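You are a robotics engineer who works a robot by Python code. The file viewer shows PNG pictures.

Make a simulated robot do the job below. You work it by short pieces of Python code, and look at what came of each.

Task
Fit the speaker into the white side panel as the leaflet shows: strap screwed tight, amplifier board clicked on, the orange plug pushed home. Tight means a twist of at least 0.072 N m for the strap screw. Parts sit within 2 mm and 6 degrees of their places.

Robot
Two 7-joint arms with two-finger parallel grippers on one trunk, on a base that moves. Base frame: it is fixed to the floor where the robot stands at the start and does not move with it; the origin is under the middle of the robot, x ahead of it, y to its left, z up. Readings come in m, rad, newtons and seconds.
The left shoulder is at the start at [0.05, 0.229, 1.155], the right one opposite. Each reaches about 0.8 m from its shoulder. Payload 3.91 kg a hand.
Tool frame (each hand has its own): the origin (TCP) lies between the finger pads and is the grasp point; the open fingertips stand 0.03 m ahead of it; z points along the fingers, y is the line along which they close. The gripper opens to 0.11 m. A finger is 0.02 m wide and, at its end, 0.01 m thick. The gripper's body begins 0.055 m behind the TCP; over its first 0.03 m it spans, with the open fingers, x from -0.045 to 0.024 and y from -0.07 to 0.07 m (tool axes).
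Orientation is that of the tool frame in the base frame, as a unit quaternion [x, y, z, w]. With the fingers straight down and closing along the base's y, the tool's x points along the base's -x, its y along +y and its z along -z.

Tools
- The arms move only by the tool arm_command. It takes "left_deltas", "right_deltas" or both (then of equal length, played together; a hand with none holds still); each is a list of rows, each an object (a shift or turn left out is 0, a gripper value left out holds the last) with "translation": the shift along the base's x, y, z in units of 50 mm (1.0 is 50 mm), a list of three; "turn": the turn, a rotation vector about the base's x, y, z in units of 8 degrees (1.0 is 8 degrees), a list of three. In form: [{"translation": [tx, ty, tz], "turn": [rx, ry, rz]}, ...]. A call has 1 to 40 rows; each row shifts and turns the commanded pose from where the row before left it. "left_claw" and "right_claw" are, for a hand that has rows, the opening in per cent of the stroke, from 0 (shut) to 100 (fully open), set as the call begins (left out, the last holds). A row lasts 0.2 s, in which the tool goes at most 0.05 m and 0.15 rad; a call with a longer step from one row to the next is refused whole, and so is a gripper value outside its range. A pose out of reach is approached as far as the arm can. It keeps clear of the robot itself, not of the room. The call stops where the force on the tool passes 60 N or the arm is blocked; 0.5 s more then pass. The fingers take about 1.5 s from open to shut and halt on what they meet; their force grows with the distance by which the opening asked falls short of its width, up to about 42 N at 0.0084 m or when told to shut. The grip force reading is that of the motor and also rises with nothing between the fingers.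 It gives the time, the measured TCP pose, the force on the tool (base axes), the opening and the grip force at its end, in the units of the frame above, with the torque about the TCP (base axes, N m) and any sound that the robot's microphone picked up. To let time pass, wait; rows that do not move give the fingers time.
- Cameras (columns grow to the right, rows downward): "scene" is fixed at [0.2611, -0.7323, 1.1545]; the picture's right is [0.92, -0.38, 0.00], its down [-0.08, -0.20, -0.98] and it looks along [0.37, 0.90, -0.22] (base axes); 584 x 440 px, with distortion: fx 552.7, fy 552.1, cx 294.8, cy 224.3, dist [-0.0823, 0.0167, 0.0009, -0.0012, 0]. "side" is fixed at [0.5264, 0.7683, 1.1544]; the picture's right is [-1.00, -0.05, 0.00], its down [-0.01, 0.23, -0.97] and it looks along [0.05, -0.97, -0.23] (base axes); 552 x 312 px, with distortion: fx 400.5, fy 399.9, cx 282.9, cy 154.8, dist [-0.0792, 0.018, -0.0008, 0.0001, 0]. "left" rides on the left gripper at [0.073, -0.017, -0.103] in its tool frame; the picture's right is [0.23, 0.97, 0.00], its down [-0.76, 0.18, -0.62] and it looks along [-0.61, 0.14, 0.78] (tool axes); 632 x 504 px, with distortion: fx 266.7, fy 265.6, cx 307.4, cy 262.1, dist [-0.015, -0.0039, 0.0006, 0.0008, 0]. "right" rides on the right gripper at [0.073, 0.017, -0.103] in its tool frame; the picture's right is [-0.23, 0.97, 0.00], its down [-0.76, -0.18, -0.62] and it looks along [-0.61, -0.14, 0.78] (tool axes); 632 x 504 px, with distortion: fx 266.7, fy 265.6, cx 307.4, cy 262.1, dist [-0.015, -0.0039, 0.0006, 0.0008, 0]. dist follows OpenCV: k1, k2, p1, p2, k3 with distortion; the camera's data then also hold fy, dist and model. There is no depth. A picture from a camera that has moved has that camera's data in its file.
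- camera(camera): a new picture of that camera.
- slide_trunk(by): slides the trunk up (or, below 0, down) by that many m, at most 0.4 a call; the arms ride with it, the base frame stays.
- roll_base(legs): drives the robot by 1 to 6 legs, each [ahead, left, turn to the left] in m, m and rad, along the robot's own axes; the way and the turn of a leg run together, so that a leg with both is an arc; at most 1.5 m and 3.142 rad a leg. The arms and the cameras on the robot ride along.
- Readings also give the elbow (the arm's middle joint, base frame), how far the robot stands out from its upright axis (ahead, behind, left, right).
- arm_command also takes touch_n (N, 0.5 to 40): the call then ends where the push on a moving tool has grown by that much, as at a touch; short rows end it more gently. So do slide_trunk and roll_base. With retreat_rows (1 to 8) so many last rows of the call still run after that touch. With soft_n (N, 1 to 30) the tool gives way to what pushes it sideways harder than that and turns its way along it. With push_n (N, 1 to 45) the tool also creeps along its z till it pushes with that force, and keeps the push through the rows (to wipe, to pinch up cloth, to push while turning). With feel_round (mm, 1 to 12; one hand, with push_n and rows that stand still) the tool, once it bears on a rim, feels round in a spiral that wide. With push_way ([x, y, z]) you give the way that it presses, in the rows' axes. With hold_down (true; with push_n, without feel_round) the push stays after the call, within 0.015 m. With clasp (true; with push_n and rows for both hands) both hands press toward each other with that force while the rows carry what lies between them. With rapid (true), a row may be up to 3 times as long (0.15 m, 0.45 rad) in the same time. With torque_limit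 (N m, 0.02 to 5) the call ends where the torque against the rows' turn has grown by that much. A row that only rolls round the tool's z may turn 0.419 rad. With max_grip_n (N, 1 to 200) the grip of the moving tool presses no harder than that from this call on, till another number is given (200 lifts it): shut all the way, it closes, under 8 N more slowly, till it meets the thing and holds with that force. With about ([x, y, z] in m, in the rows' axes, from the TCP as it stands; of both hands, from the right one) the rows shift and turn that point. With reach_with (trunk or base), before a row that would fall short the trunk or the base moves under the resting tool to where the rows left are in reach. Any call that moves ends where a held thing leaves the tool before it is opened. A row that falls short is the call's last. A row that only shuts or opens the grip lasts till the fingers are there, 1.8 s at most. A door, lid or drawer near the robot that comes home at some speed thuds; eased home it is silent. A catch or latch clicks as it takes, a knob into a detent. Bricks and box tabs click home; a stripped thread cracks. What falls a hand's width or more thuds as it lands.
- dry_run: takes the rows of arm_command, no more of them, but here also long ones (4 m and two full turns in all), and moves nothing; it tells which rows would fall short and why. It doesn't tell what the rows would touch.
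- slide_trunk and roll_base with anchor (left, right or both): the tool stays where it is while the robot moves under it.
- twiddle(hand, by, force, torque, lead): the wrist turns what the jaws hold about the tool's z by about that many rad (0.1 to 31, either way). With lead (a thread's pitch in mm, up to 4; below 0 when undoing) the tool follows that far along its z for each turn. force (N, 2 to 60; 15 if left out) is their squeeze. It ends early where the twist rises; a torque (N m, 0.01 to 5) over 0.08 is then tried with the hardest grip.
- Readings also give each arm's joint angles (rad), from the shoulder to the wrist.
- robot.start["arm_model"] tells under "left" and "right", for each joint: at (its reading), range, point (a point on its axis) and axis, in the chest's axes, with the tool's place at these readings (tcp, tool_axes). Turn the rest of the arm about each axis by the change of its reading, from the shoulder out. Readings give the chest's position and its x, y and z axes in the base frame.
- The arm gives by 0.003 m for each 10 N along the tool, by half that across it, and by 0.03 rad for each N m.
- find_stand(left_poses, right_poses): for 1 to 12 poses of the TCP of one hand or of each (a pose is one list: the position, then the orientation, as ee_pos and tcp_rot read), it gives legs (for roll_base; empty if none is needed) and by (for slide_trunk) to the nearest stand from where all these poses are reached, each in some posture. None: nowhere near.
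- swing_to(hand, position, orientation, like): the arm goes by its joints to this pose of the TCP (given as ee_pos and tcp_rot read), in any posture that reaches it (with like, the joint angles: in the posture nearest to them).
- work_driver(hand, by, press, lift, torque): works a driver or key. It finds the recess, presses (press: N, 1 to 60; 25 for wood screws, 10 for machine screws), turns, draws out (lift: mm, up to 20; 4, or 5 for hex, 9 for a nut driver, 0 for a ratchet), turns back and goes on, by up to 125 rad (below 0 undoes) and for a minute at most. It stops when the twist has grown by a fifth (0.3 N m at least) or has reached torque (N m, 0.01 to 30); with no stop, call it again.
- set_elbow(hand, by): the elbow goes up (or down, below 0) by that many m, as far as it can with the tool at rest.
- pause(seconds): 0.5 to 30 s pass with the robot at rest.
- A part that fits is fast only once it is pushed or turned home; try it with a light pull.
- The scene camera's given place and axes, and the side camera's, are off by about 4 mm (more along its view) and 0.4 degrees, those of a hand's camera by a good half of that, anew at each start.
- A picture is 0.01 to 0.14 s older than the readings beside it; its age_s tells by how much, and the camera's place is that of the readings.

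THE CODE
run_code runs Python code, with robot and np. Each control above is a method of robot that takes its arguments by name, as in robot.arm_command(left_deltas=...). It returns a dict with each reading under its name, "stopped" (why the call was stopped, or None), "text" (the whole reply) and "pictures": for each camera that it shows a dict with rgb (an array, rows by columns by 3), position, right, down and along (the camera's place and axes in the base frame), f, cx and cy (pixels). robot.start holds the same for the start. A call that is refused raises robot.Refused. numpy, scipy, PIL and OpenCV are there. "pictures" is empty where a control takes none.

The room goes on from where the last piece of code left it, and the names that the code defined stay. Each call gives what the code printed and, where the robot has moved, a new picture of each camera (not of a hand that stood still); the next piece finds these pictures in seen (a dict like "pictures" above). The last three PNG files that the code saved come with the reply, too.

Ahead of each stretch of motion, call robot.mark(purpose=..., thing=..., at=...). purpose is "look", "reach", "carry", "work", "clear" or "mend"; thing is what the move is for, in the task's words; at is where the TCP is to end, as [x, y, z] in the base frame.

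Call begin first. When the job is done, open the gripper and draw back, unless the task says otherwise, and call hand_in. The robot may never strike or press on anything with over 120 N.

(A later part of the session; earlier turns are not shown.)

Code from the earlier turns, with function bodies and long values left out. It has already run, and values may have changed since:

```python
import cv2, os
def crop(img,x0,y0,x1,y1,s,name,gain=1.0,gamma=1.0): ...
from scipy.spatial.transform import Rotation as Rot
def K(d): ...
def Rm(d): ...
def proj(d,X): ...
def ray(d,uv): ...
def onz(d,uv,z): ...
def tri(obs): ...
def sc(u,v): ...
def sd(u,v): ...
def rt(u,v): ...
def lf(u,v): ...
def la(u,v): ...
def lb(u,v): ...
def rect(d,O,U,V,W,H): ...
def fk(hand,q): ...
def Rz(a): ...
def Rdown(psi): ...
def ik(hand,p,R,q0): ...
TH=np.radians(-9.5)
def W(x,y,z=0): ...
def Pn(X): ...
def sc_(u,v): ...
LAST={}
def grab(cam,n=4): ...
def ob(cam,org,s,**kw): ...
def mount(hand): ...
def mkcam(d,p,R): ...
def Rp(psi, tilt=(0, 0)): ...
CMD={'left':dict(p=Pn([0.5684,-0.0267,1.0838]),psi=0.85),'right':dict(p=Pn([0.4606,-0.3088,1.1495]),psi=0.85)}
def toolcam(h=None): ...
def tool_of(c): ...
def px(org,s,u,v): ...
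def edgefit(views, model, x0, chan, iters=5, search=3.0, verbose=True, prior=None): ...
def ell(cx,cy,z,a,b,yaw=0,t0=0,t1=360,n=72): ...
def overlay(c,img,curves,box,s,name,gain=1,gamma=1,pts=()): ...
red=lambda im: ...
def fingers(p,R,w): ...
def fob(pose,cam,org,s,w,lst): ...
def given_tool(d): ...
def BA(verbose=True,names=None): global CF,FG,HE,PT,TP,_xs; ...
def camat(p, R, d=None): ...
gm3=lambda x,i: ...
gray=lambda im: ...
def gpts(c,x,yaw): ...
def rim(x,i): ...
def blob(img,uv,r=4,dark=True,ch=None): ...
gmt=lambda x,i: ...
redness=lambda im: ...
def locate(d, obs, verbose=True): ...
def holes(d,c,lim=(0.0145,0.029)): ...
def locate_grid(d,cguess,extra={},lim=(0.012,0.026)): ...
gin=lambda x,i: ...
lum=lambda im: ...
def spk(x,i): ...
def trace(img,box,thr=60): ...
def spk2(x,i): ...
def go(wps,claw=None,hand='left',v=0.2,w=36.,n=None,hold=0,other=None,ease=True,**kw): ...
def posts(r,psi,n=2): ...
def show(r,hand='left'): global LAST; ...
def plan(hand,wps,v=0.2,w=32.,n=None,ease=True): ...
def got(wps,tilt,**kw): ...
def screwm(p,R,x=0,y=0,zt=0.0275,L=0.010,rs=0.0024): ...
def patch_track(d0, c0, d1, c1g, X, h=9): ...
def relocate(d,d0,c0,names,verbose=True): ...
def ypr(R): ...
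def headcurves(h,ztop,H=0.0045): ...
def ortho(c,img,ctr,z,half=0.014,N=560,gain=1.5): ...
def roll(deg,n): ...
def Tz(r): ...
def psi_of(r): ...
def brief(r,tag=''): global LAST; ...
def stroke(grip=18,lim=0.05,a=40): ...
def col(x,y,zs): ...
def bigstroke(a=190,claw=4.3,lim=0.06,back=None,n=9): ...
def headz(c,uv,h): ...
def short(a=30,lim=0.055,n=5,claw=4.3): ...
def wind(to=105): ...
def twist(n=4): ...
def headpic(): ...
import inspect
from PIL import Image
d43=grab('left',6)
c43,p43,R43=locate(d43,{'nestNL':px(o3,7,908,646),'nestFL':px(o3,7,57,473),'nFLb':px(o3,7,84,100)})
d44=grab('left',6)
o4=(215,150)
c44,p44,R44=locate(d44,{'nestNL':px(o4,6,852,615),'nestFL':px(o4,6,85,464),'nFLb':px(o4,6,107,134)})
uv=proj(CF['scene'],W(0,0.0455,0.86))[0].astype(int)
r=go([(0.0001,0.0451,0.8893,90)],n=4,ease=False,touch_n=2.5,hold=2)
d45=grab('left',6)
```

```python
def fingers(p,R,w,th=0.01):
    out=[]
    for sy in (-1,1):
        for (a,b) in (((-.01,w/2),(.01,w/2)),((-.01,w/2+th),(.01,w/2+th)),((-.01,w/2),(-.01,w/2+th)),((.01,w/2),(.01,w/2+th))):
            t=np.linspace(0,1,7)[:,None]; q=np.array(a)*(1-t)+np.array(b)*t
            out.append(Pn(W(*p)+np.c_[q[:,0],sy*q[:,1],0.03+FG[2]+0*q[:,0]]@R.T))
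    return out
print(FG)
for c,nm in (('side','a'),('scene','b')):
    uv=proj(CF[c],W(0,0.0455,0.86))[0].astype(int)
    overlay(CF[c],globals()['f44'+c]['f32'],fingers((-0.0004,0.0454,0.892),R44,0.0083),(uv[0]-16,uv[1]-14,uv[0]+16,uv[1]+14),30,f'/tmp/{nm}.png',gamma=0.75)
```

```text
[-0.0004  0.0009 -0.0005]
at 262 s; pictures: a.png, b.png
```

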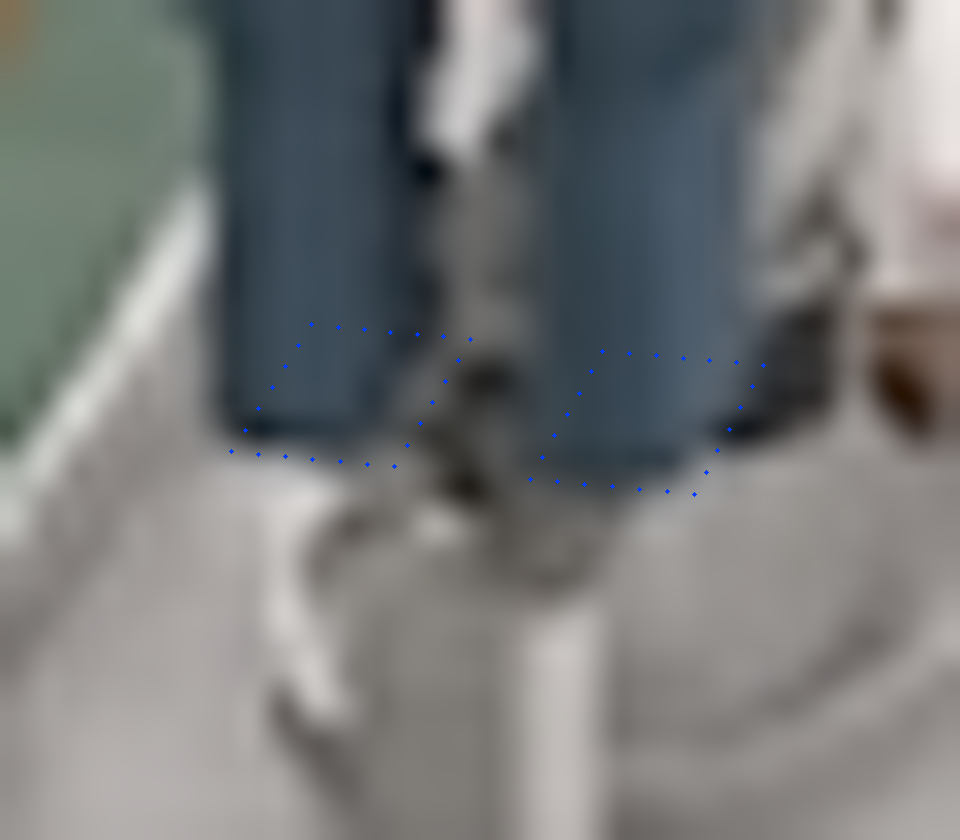

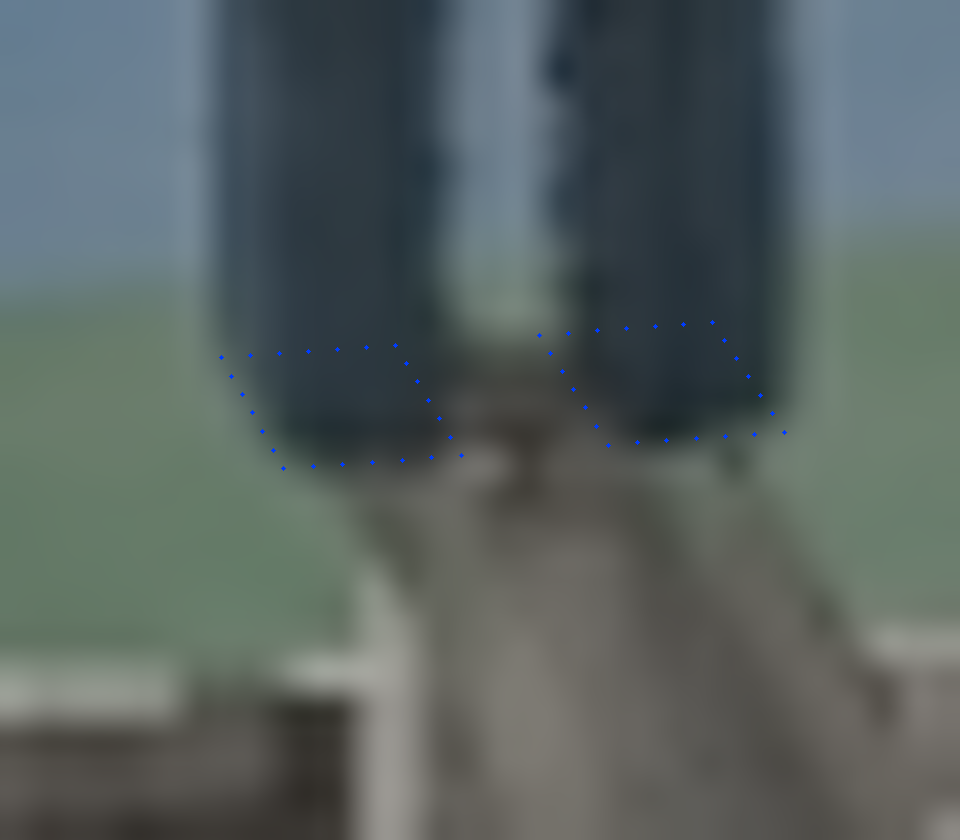

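```python
print(robot.dry_run(left_deltas=roll(-105,5)+roll(275,12))['text'])
robot.mark(purpose='work',thing='second strap screw',at=W(-0.0003,0.0454,0.889).tolist())
rows=[{'translation':[0,0,-0.001/0.05]}]+[{'turn':[0,0,-105/6/8]}]*6
r=robot.arm_command(left_deltas=rows,torque_limit=0.06); brief(r,'start')
CMD['left']['p'][2]-=0.001; CMD['left']['psi']=-15 if not r['stopped'] else psi_of(r)
d46=grab('left',6)
Image.fromarray(d46['rgb']).resize((1264,1008),Image.LANCZOS).save('/tmp/a.png')
crop(d46['f32'],280,190,330,245,18,'/tmp/b.png',gamma=0.8)
```

```text
every row is in reach
start t 264.2 P [0.0001 0.0449 0.8917] psi -15.3 F [-0.4  0.3  1.9] Tz 0.02 w 0.0083 gf 14.5
at 264 s; pictures: scene, left, side, a.png, b.png
```

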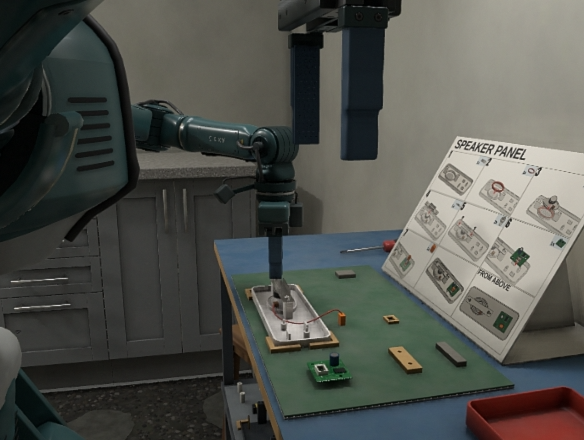

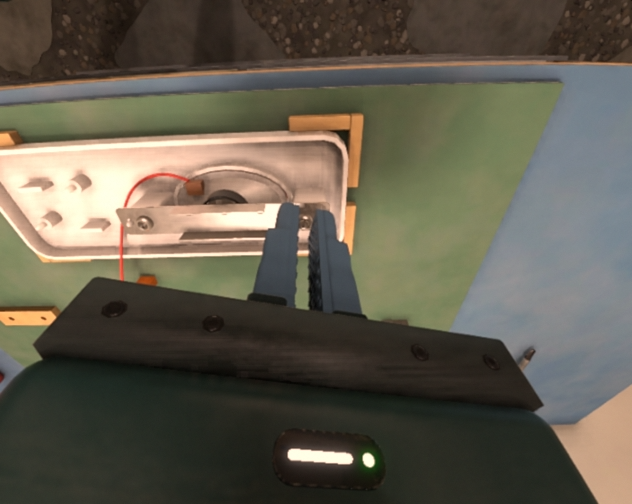

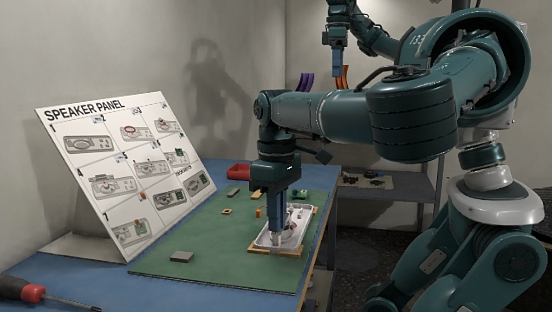

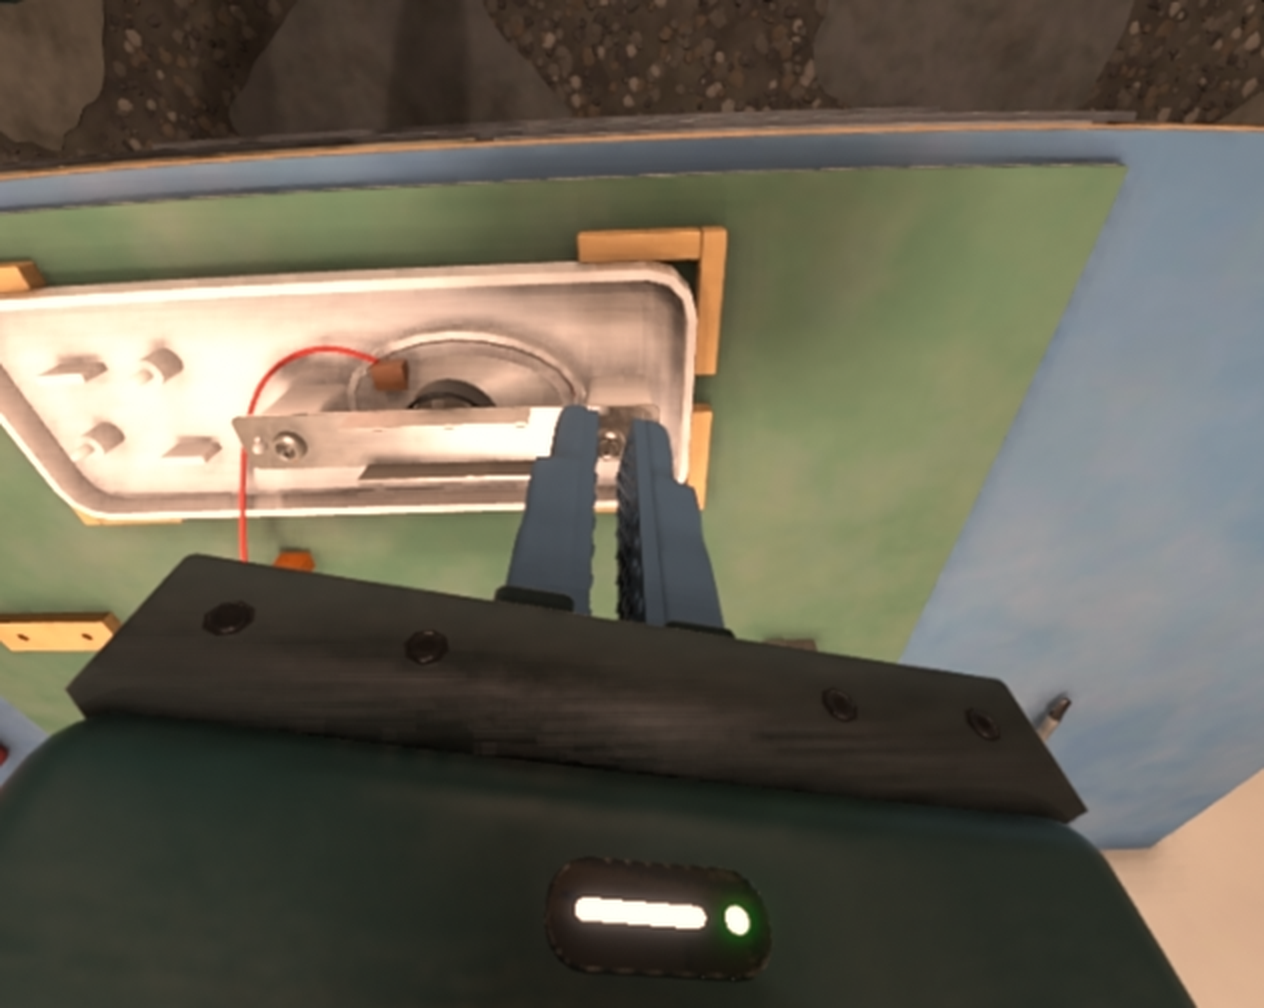

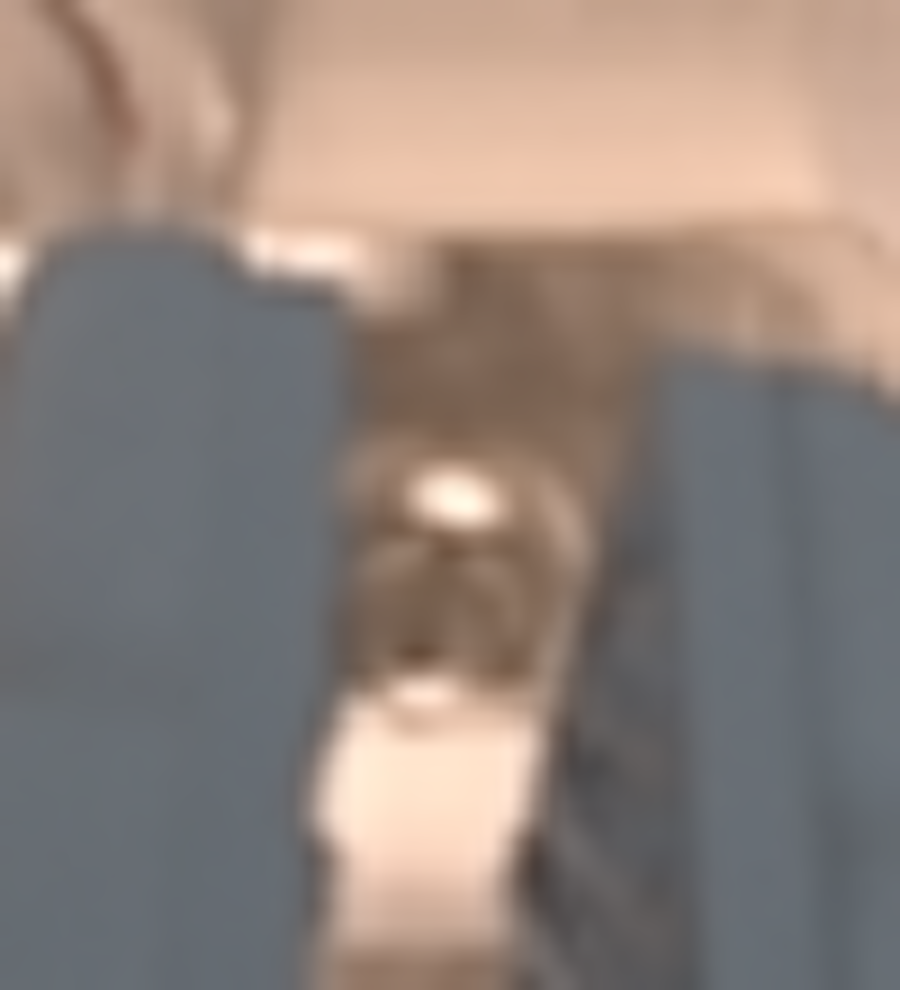

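```python
def back(a,dz=0.0,claw=12.5,step=23):
    r=robot.arm_command(left_deltas=[{'translation':[0,0,dz/0.05]}]+roll(a,int(np.ceil(a/step))),left_claw=claw); brief(r,'back')
    CMD['left']['psi']+=a; CMD['left']['p'][2]+=dz; return r
def fwd(a,dz=0.0,claw=4.3,lim=0.06,n=12):
    rows=[{}]+[{'turn':[0,0,-a/n/8],'translation':[0,0,dz/n/0.05]}]*n if a/n<=8 else [{}]+([{'translation':[0,0,dz/0.05]}] if dz else [])+roll(-a,n)
    r=robot.arm_command(left_deltas=rows,left_claw=claw,max_grip_n=200,torque_limit=lim); brief(r,'turn')
    CMD['left']['psi']=psi_of(r) if r['stopped'] else CMD['left']['psi']-a; CMD['left']['p'][2]+=dz; return r
r=back(275,dz=0.0007)
d47=grab('left',6)
r=fwd(275,dz=-0.0007)
d48=grab('left',6)
Image.fromarray(d47['rgb']).resize((1264,1008),Image.LANCZOS).save('/tmp/a.png')
crop(d47['f32'],280,190,330,245,18,'/tmp/b.png',gamma=0.8)
crop(d48['f32'],280,190,330,245,18,'/tmp/c.png',gamma=0.8)
```

```text
back t 267.5 P [0.0009 0.0448 0.8915] psi -99.7 F [-0.  -0.3  0. ] Tz -0.02 w 0.0142 gf 0.1  
turn t 271.0 P [0.0007 0.0449 0.8912] psi -15.5 F [0.7 1.  2.5] Tz 0.04 w 0.0084 gf 16.7
at 271 s; pictures: scene, side, a.png, b.png, c.png
```

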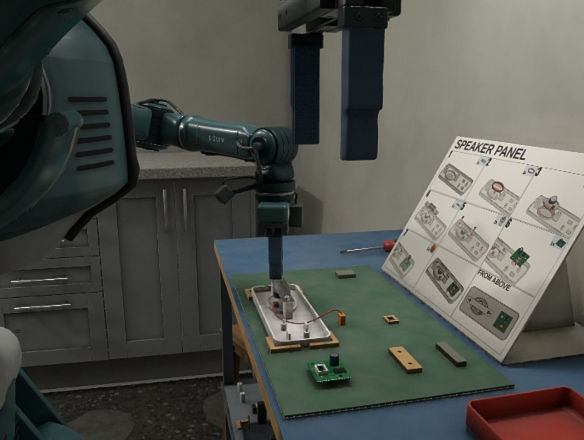

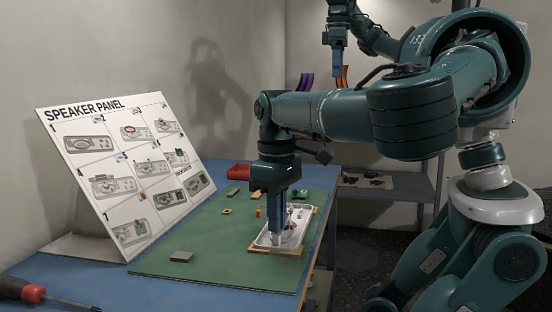

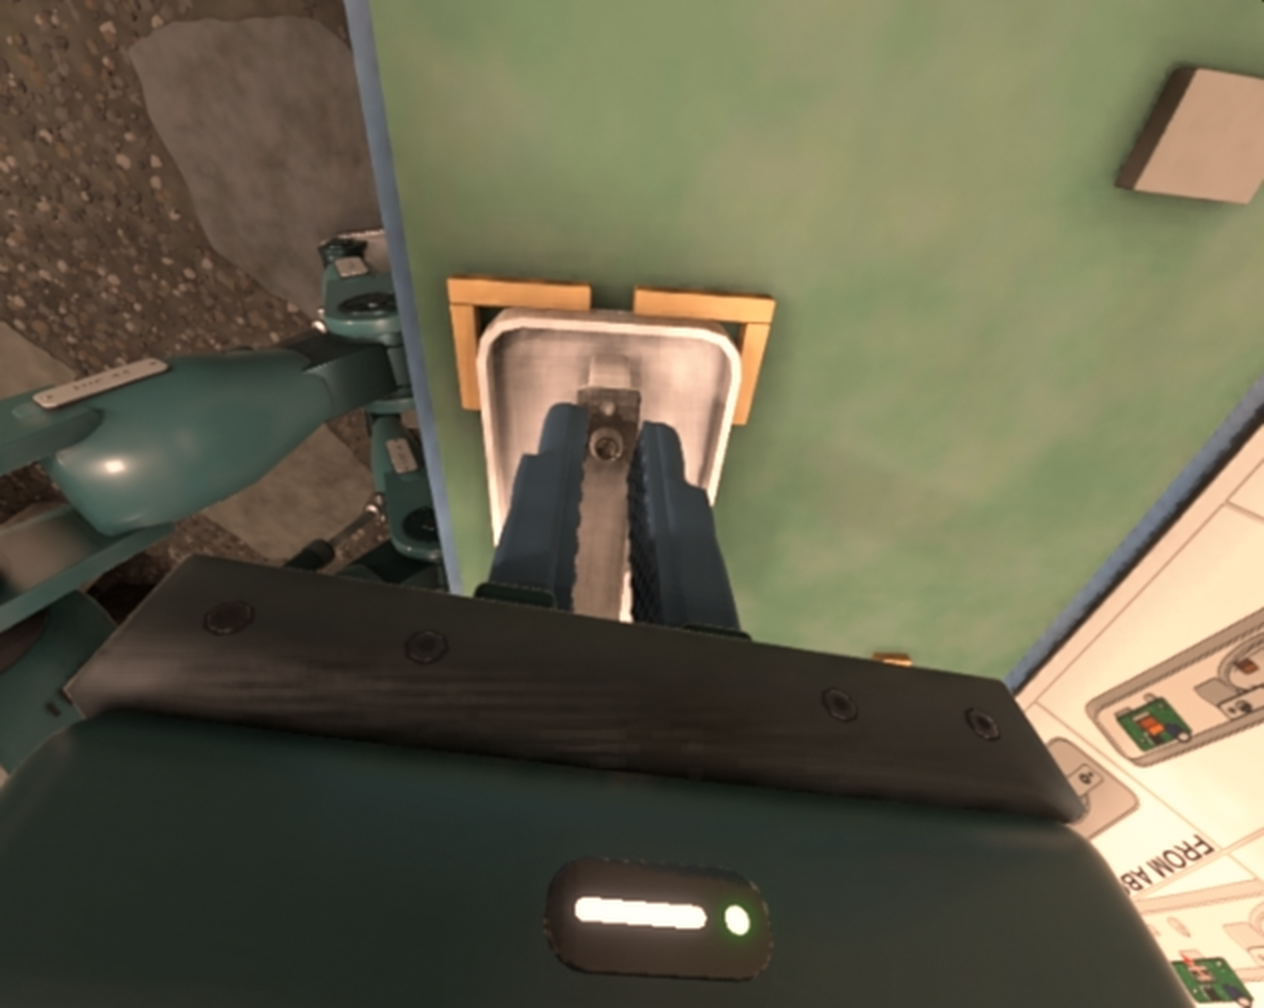

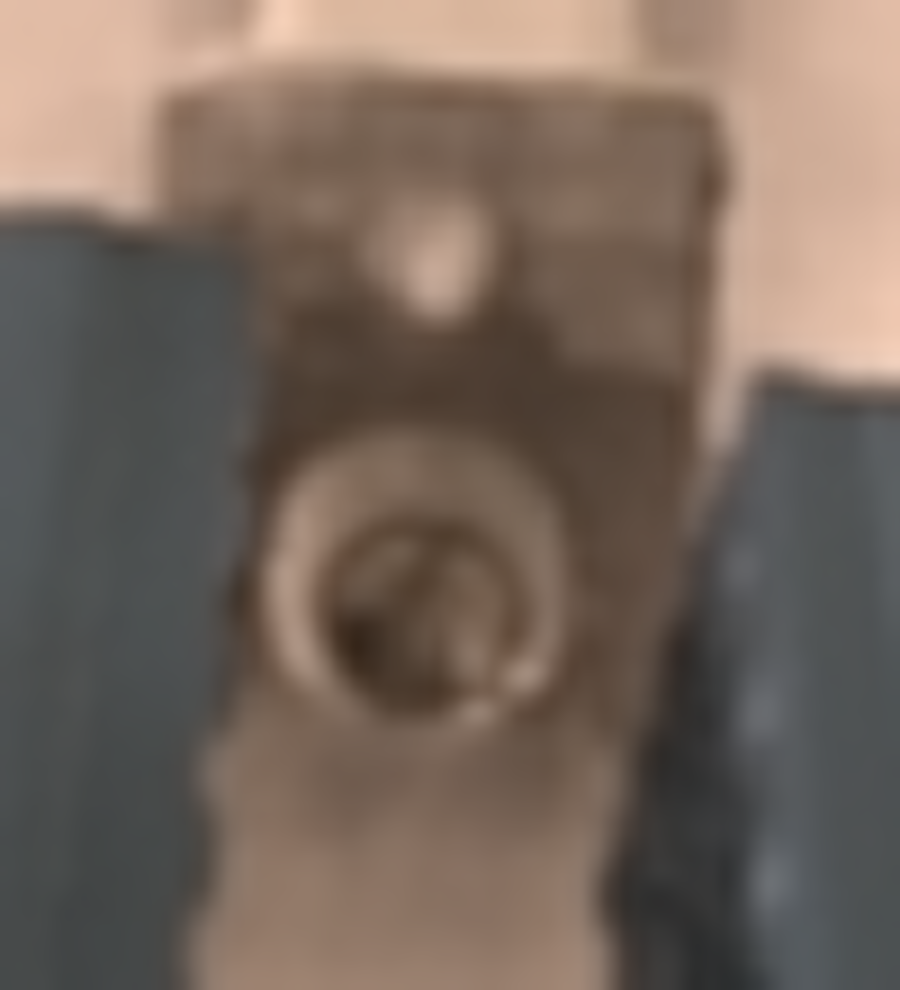

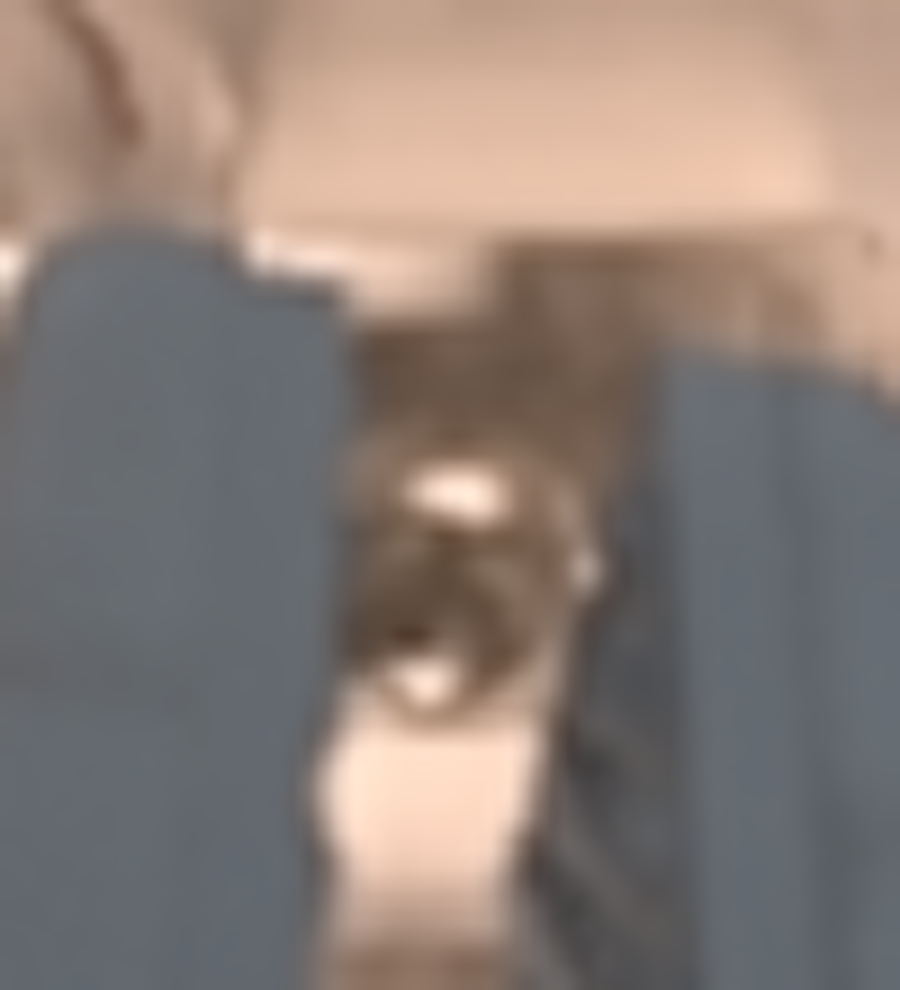

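```python
r=back(275,dz=0.0007)
d49=grab('left',8)
def side_by(ds,box,s,name,gamma=0.8):
    x0,y0,x1,y1=box
    a=np.hstack([cv2.resize(d['f32'][y0:y1,x0:x1],None,fx=s,fy=s,interpolation=cv2.INTER_CUBIC) for d in ds])
    Image.fromarray((255*np.clip(a/255,0,1)**gamma).astype(np.uint8)).save(name)
side_by([d47,d49],(284,188,324,238),16,'/tmp/a.png',0.7)
def shift(da,db,box,m=4):
    x0,y0,x1,y1=box; s=8
    A=cv2.resize(da['f32'][y0-m:y1+m,x0-m:x1+m].mean(2),None,fx=s,fy=s,interpolation=cv2.INTER_CUBIC)[m*s:-m*s,m*s:-m*s]
    B=cv2.resize(db['f32'][y0-m:y1+m,x0-m:x1+m].mean(2),None,fx=s,fy=s,interpolation=cv2.INTER_CUBIC)
    cc=cv2.matchTemplate(B,np.ascontiguousarray(A),cv2.TM_CCOEFF_NORMED); j,i=np.unravel_index(cc.argmax(),cc.shape)
    return np.round([(i-m*s)/s,(j-m*s)/s,cc.max()],2)
for nm,b in dict(head=(294,213,312,232),pin=(296,192,314,209),nl=(220,135,245,160),fl=(368,142,392,166),blk=(555,30,610,100)).items(): print(nm,shift(d47,d49,b))
print('46->48'); 
for nm,b in dict(head=(298,213,314,232),s1=(120,205,160,238),nl=(340,108,368,135),nl2=(284,110,300,135),pins=(20,170,100,235)).items(): print(nm,shift(d46,d48,b))
```

```text
back t 274.3 P [-0.0005  0.0453  0.8909] psi -99.9 F [-0.3  0.8 -0.4] Tz 0.0 w 0.0137 gf 0.1  
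head [ 1.5  -0.12  0.86]
pin [0.5  0.38 0.95]
nl [1.   0.88 0.99]
fl [1.   0.25 1.  ]
blk [ 0.88 -0.62  1.  ]
46->48
head [ 0.12 -0.38  0.95]
s1 [-0.38  0.12  0.98]
nl [ 0.38 -0.5   0.99]
nl2 [ 0.   -0.5   0.99]
pins [-0.5  0.   1. ]
at 274 s; pictures: scene, left, side, a.png
```

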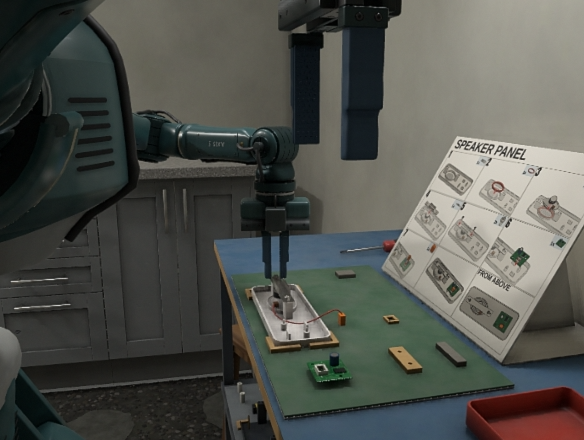

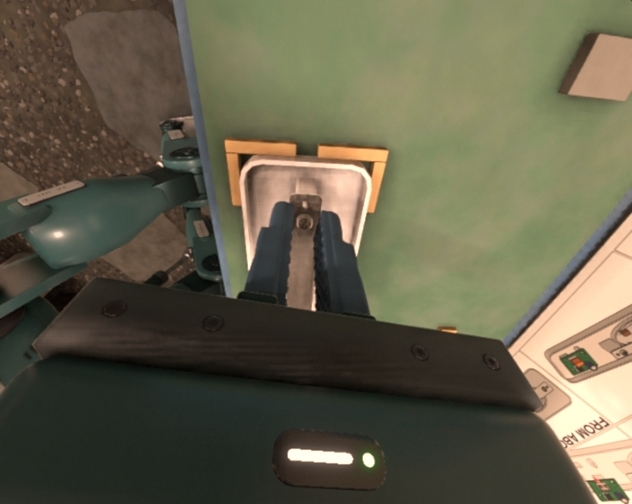

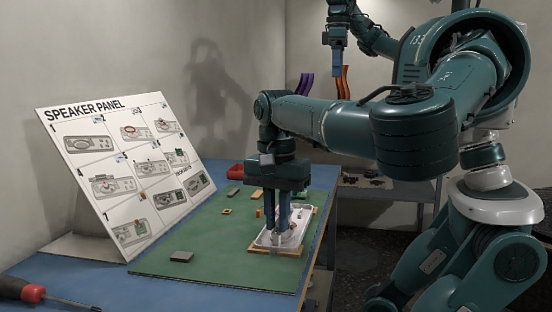

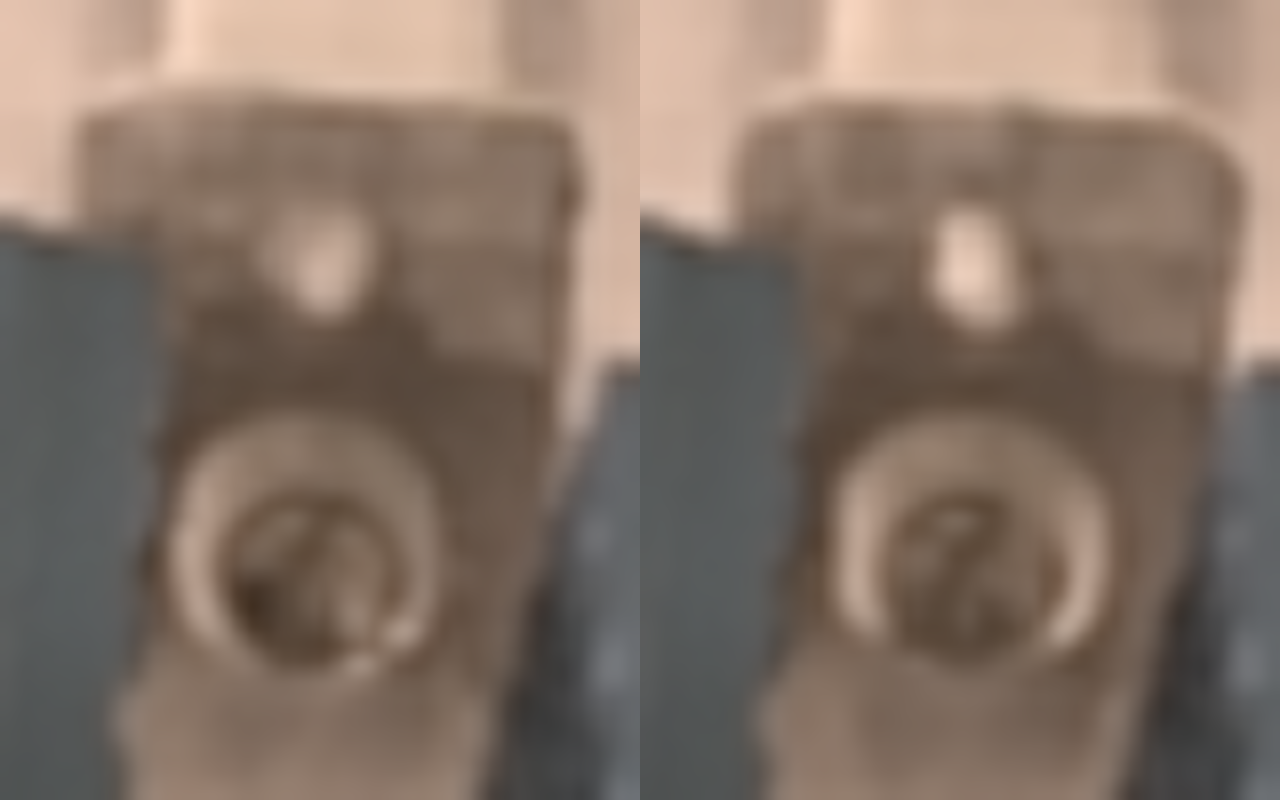

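```python
r=fwd(275)
d50=grab('left',6)
if not r['stopped'] and r['left_gripper_width']>0.0078:
    r=back(275)
    d51=grab('left',8)
    side_by([d49,d51],(284,188,324,238),16,'/tmp/a.png',0.7)
    for nm,b in dict(head=(294,213,312,232),pin=(296,192,314,209),nl=(220,135,245,160),fl=(368,142,392,166),blk=(555,30,610,100)).items(): print(nm,shift(d49,d51,b))
    crop(d51['f32'],215,130,400,250,6,'/tmp/b.png')
print(LAST['left_elbow'])
```

```text
turn t 277.6 P [-0.0002  0.0453  0.8907] psi -15.5 F [ 0.4  0.1 -0.4] Tz -0.03 w 0.0078 gf 16.3  
[0.4151, 0.3558, 1.1035]
at 278 s; pictures: scene, left, side
```

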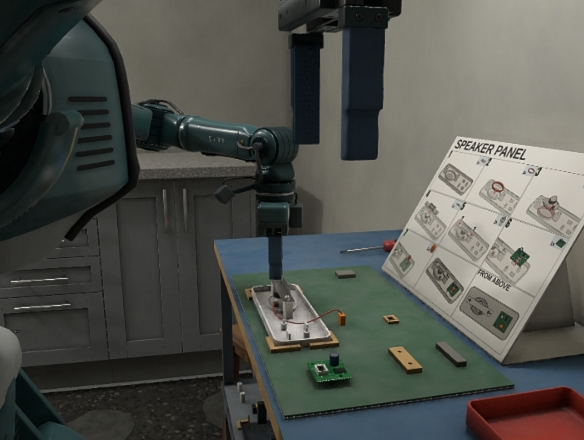

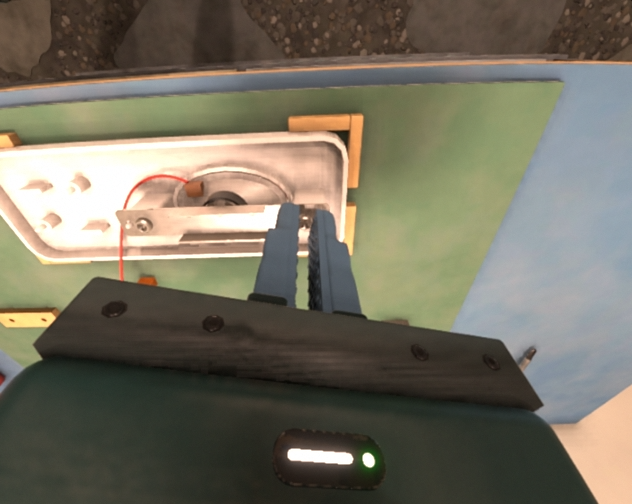

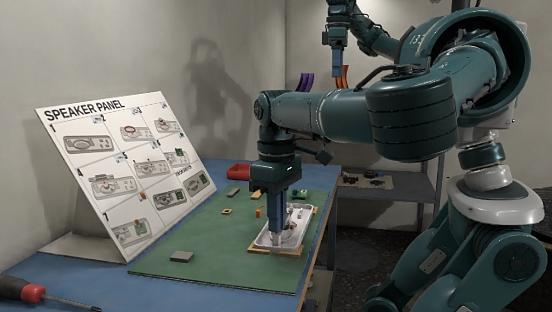

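```python
side_by([d46,d48,d50],(290,200,322,240),13,'/tmp/a.png',0.8)
crop(d50['f32'],105,195,205,255,12,'/tmp/b.png')
def camof(d):
    g=given_tool(d); return camat(Pn((g[0]+d['tcp'])/2),g[1])
for d,pin,hd,pl in ((d47,(325,290),(312,580),(330,108)),(d49,(985-640,300),(972-640,575),(330,112))):
    c=camof(d); oo=(284,188)
    P1=Pn(onz(c,px(oo,16,*pin),0.8607)); print('pin',P1,'plate end',Pn(onz(c,px(oo,16,*pl),0.857)))
    for z in (0.8615,0.863,0.8645): print(z,Pn(onz(c,px(oo,16,*hd),z)))
for nm,b in dict(head=(298,213,314,232),s1=(120,205,160,238),nl=(340,108,368,135),nl2=(284,110,300,135),pins=(20,170,100,235)).items(): print(nm,shift(d46,d50,b))
```

```text
pin [0.0003 0.0543 0.8607] plate end [0.0002 0.0593 0.857 ]
0.8615 [0.0004 0.0432 0.8615]
0.863 [0.0004 0.0441 0.863 ]
0.8645 [0.0004 0.045  0.8645]
pin [0.0001 0.0541 0.8607] plate end [-0.0007  0.0593  0.857 ]
0.8615 [0.0002 0.0437 0.8615]
0.863 [0.0001 0.0446 0.863 ]
0.8645 [0.0001 0.0455 0.8645]
head [-0.25  0.12  0.95]
s1 [-0.5   1.88  0.99]
nl [-0.12  0.38  0.99]
nl2 [-0.5   0.62  0.97]
pins [-0.38  1.88  0.99]
at 278 s; pictures: a.png, b.png
```

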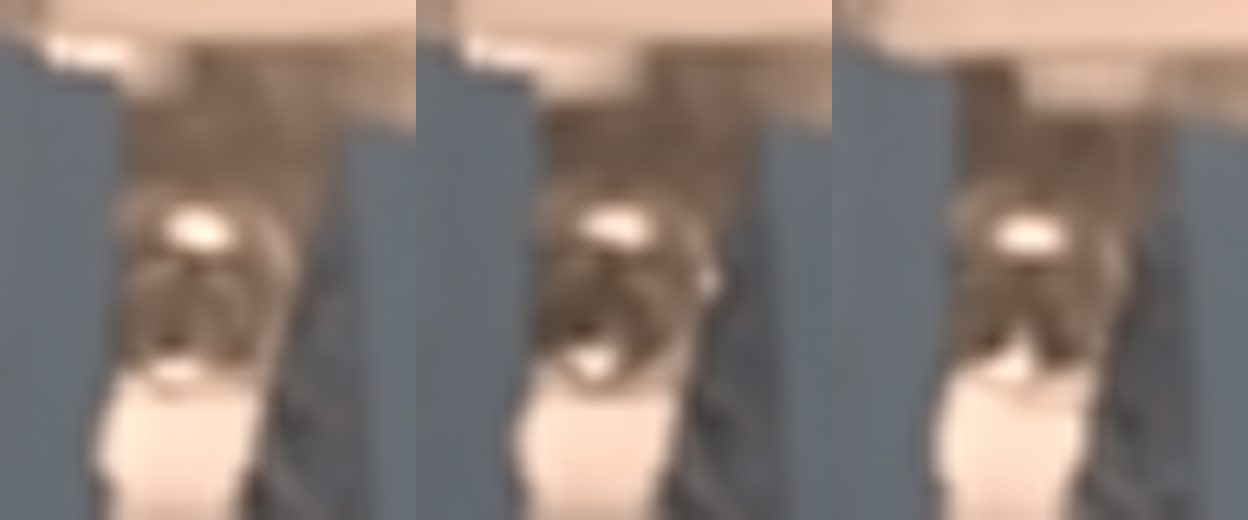

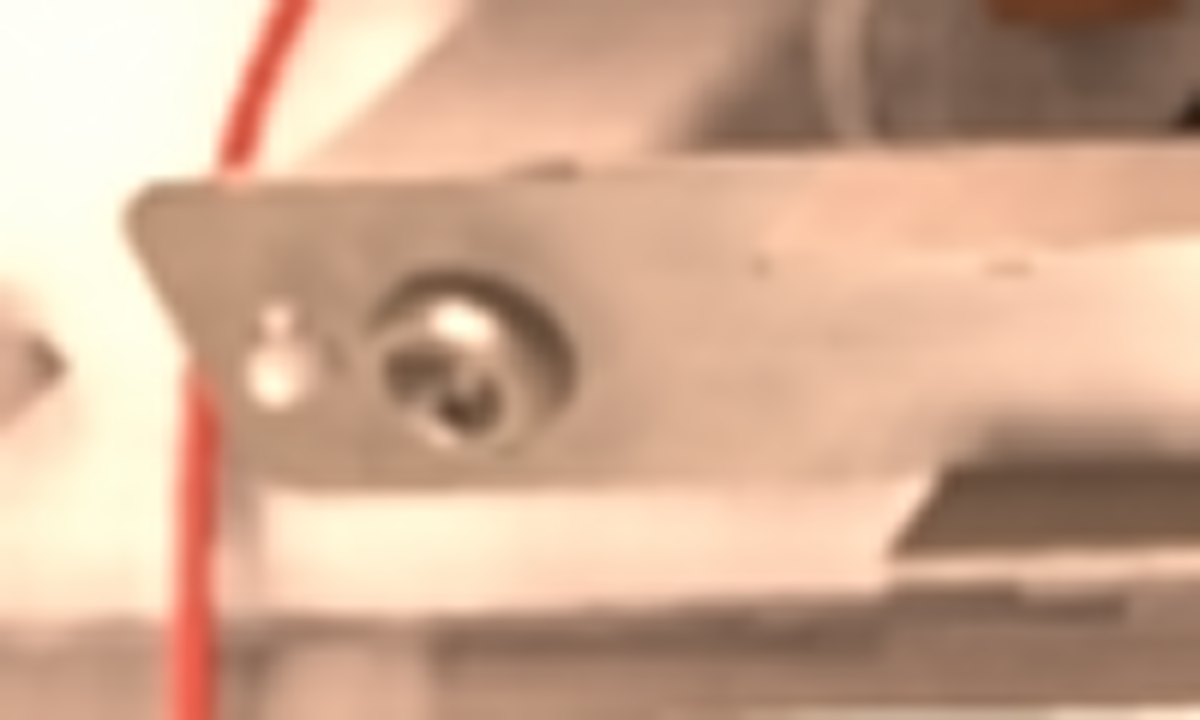

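```python
r=back(275)
d51=grab('left',8)
side_by([d49,d51],(284,188,324,238),16,'/tmp/a.png',0.7)
for nm,b in dict(head=(294,213,312,232),pin=(296,192,314,209),nl=(220,135,245,160),fl=(368,142,392,166),blk=(555,30,610,100)).items(): print(nm,shift(d49,d51,b))
r=fwd(275)
d52=grab('left',6)
side_by([d48,d50,d52],(290,200,322,240),13,'/tmp/b.png',0.8)
```

```text
back t 280.9 P [-0.0003  0.0453  0.8907] psi -99.7 F [-0.7 -0.1  0.2] Tz -0.02 w 0.0137 gf 0.0  
head [-0.62 -0.75  0.93]
pin [-0.38 -0.25  0.98]
nl [-0.62 -0.38  0.99]
fl [-0.25 -0.38  0.99]
blk [ 0.12 -0.62  1.  ]
turn t 284.1 P [0.0006 0.0455 0.8912] psi -15.2 F [ 0.6 -0.4  0.1] Tz -0.04 w 0.0073 gf 31.6
at 284 s; pictures: scene, side, a.png, b.png
```

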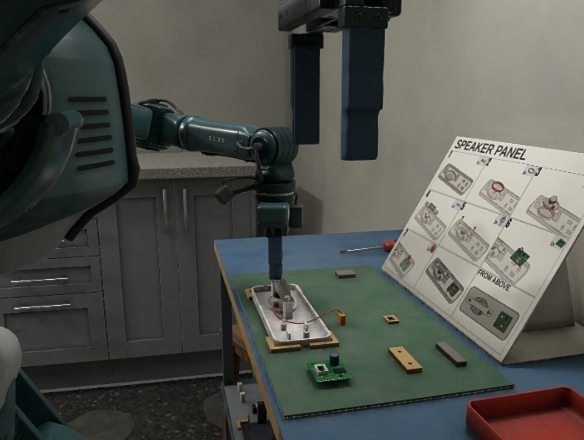

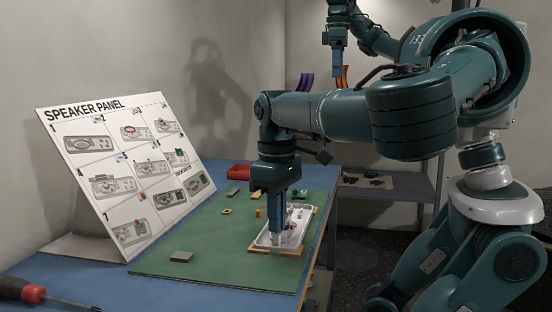

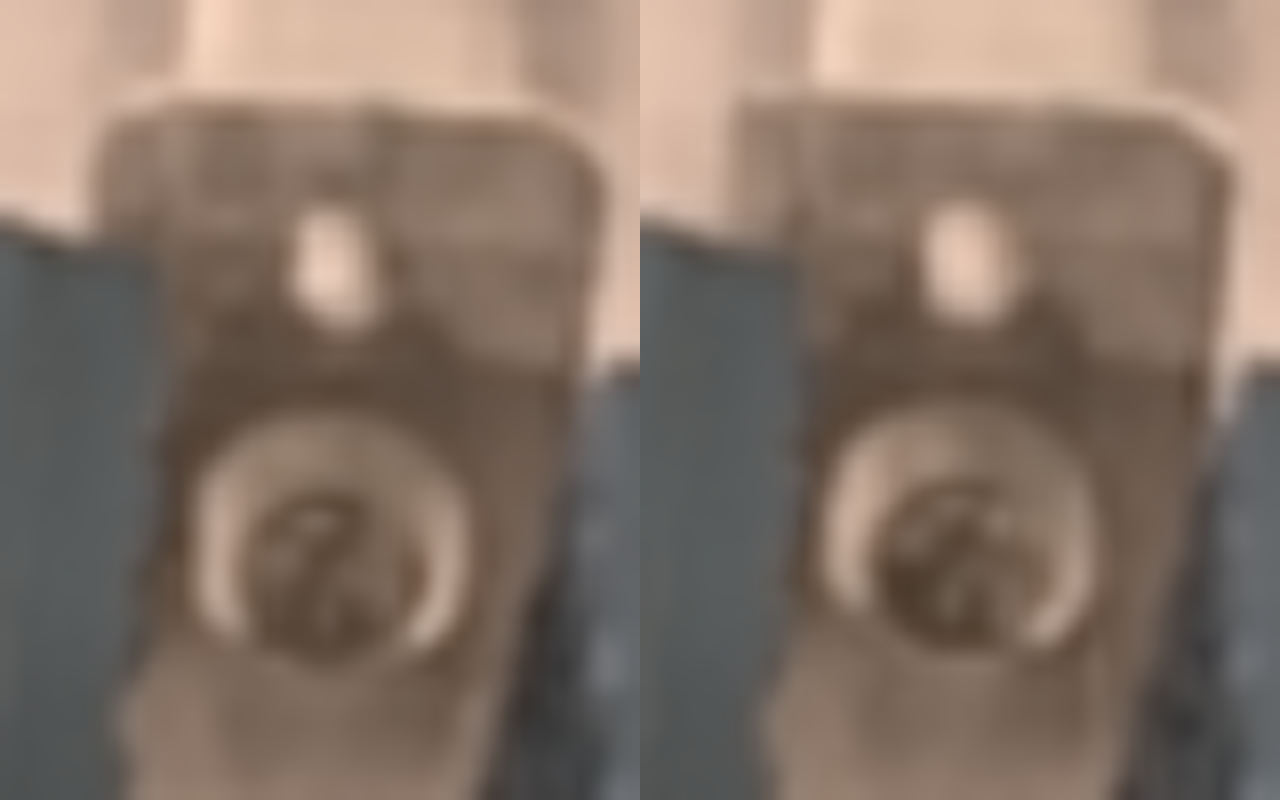

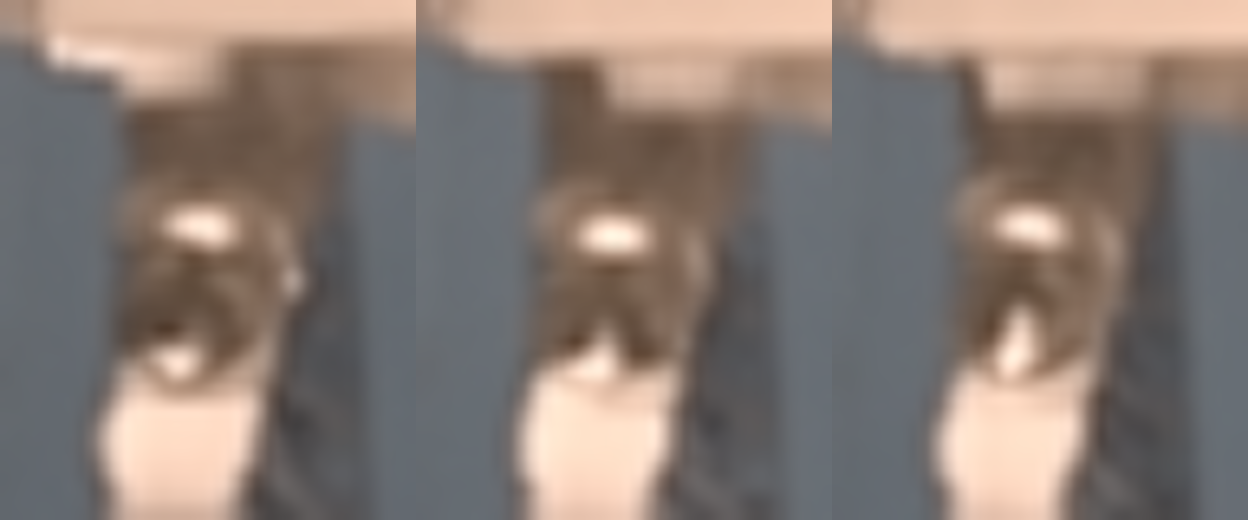

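```python
c43r=camof(d43)
for z in (0.857,0.862,0.865,0.868):
    print(z,np.round(Pn(onz(c43r,px((225,150),7,712,232),z)),4),np.round(Pn(onz(c43r,px((225,150),7,520,180),z)),4))
c50=camof(d50)
for uv in ((945,465),(888,555),(762,265)):
    print(uv,[np.round(Pn(onz(c50,px((105,195),12,*uv),z)),4).tolist() for z in (0.857,0.865)])
crop(d44['f32'],280,165,350,215,14,'/tmp/a.png',gamma=0.9)
print(CMD)
```

```text
0.857 [-0.01    0.0275  0.857 ] [0.0065 0.0268 0.857 ]
0.862 [-0.0092  0.0256  0.862 ] [0.0068 0.0249 0.862 ]
0.865 [-0.0087  0.0245  0.865 ] [0.0069 0.0238 0.865 ]
0.868 [-0.0082  0.0233  0.868 ] [0.0071 0.0226 0.868 ]
(945, 465) [[0.0069, -0.0281, 0.857], [0.002, -0.0235, 0.865]]
(888, 555) [[0.0122, -0.0329, 0.857], [0.0069, -0.028, 0.865]]
(762, 265) [[-0.0047, -0.0333, 0.857], [-0.0089, -0.0284, 0.865]]
{'left': {'p': array([0.0001, 0.0451, 0.8912]), 'psi': -15}, 'right': {'p': array([-0.06, -0.46,  1.15]), 'psi': np.float64(0.85)}}
at 284 s; pictures: a.png
```

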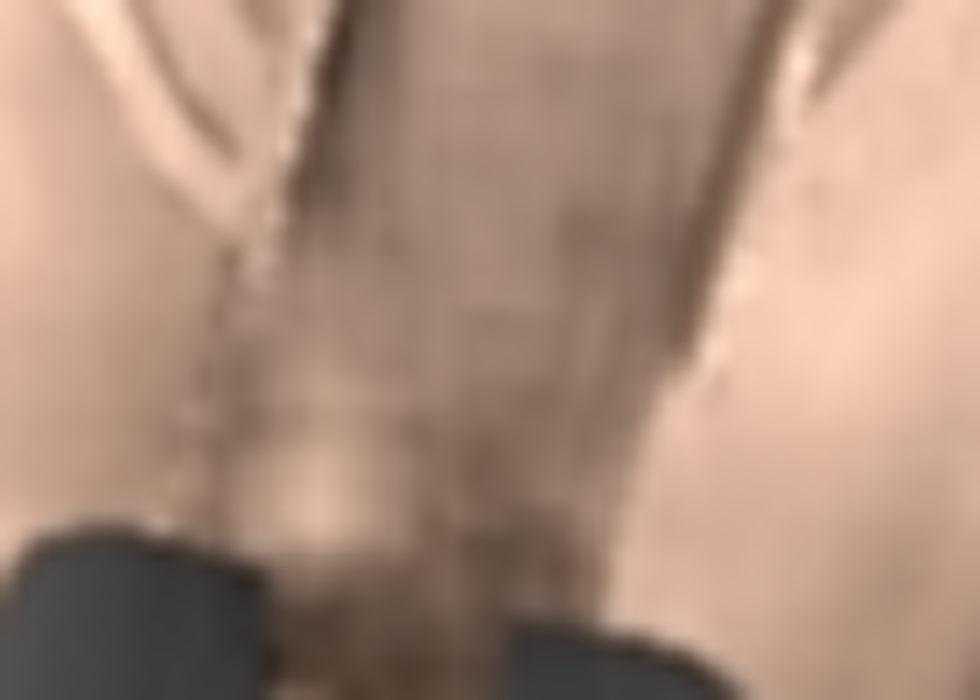

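```python
OFF=0.0045; SC=np.array([0.0001,0.0451])
def tcp_at(psi): return SC+OFF*np.array([-np.cos(np.radians(psi)),-np.sin(np.radians(psi))])
print(np.round(Rz(TH).T@Rp(90)[:,0],2),np.round(Rz(TH).T@Rp(120)[:,0],2),tcp_at(120))
def arc(p0,p1,n,dz=0.0):
    ps=np.linspace(p0,p1,n+1)
    return [{'translation':(Rz(TH)@np.r_[tcp_at(b)-tcp_at(a),dz/n]/0.05).tolist(),'turn':[0,0,(b-a)/8]} for a,b in zip(ps[:-1],ps[1:])]
rows=[{}]+roll(105,5)+[{'translation':(Rz(TH)@np.array([0,-OFF,-0.001])/0.05).tolist()}]+arc(90,121,4,dz=-0.0016)
r=robot.arm_command(left_deltas=rows,left_claw=10.5); brief(r,'back')
CMD['left']=dict(p=np.r_[tcp_at(121),0.8886],psi=121)
d53=grab('left',8)
crop(d53['f32'],265,175,350,255,12,'/tmp/a.png',gamma=0.8)
print(CMD['left'])
```

```text
[-0. -1.  0.] [ 0.5  -0.87  0.  ] [0.0023 0.0412]
back t 287.0 P [0.0032 0.0415 0.888 ] psi 121.1 F [ 0.1 -0.3 -0.8] Tz -0.03 w 0.0114 gf 0.1  
{'p': array([0.0024, 0.0412, 0.8886]), 'psi': 121}
at 287 s; pictures: scene, left, side, a.png
```

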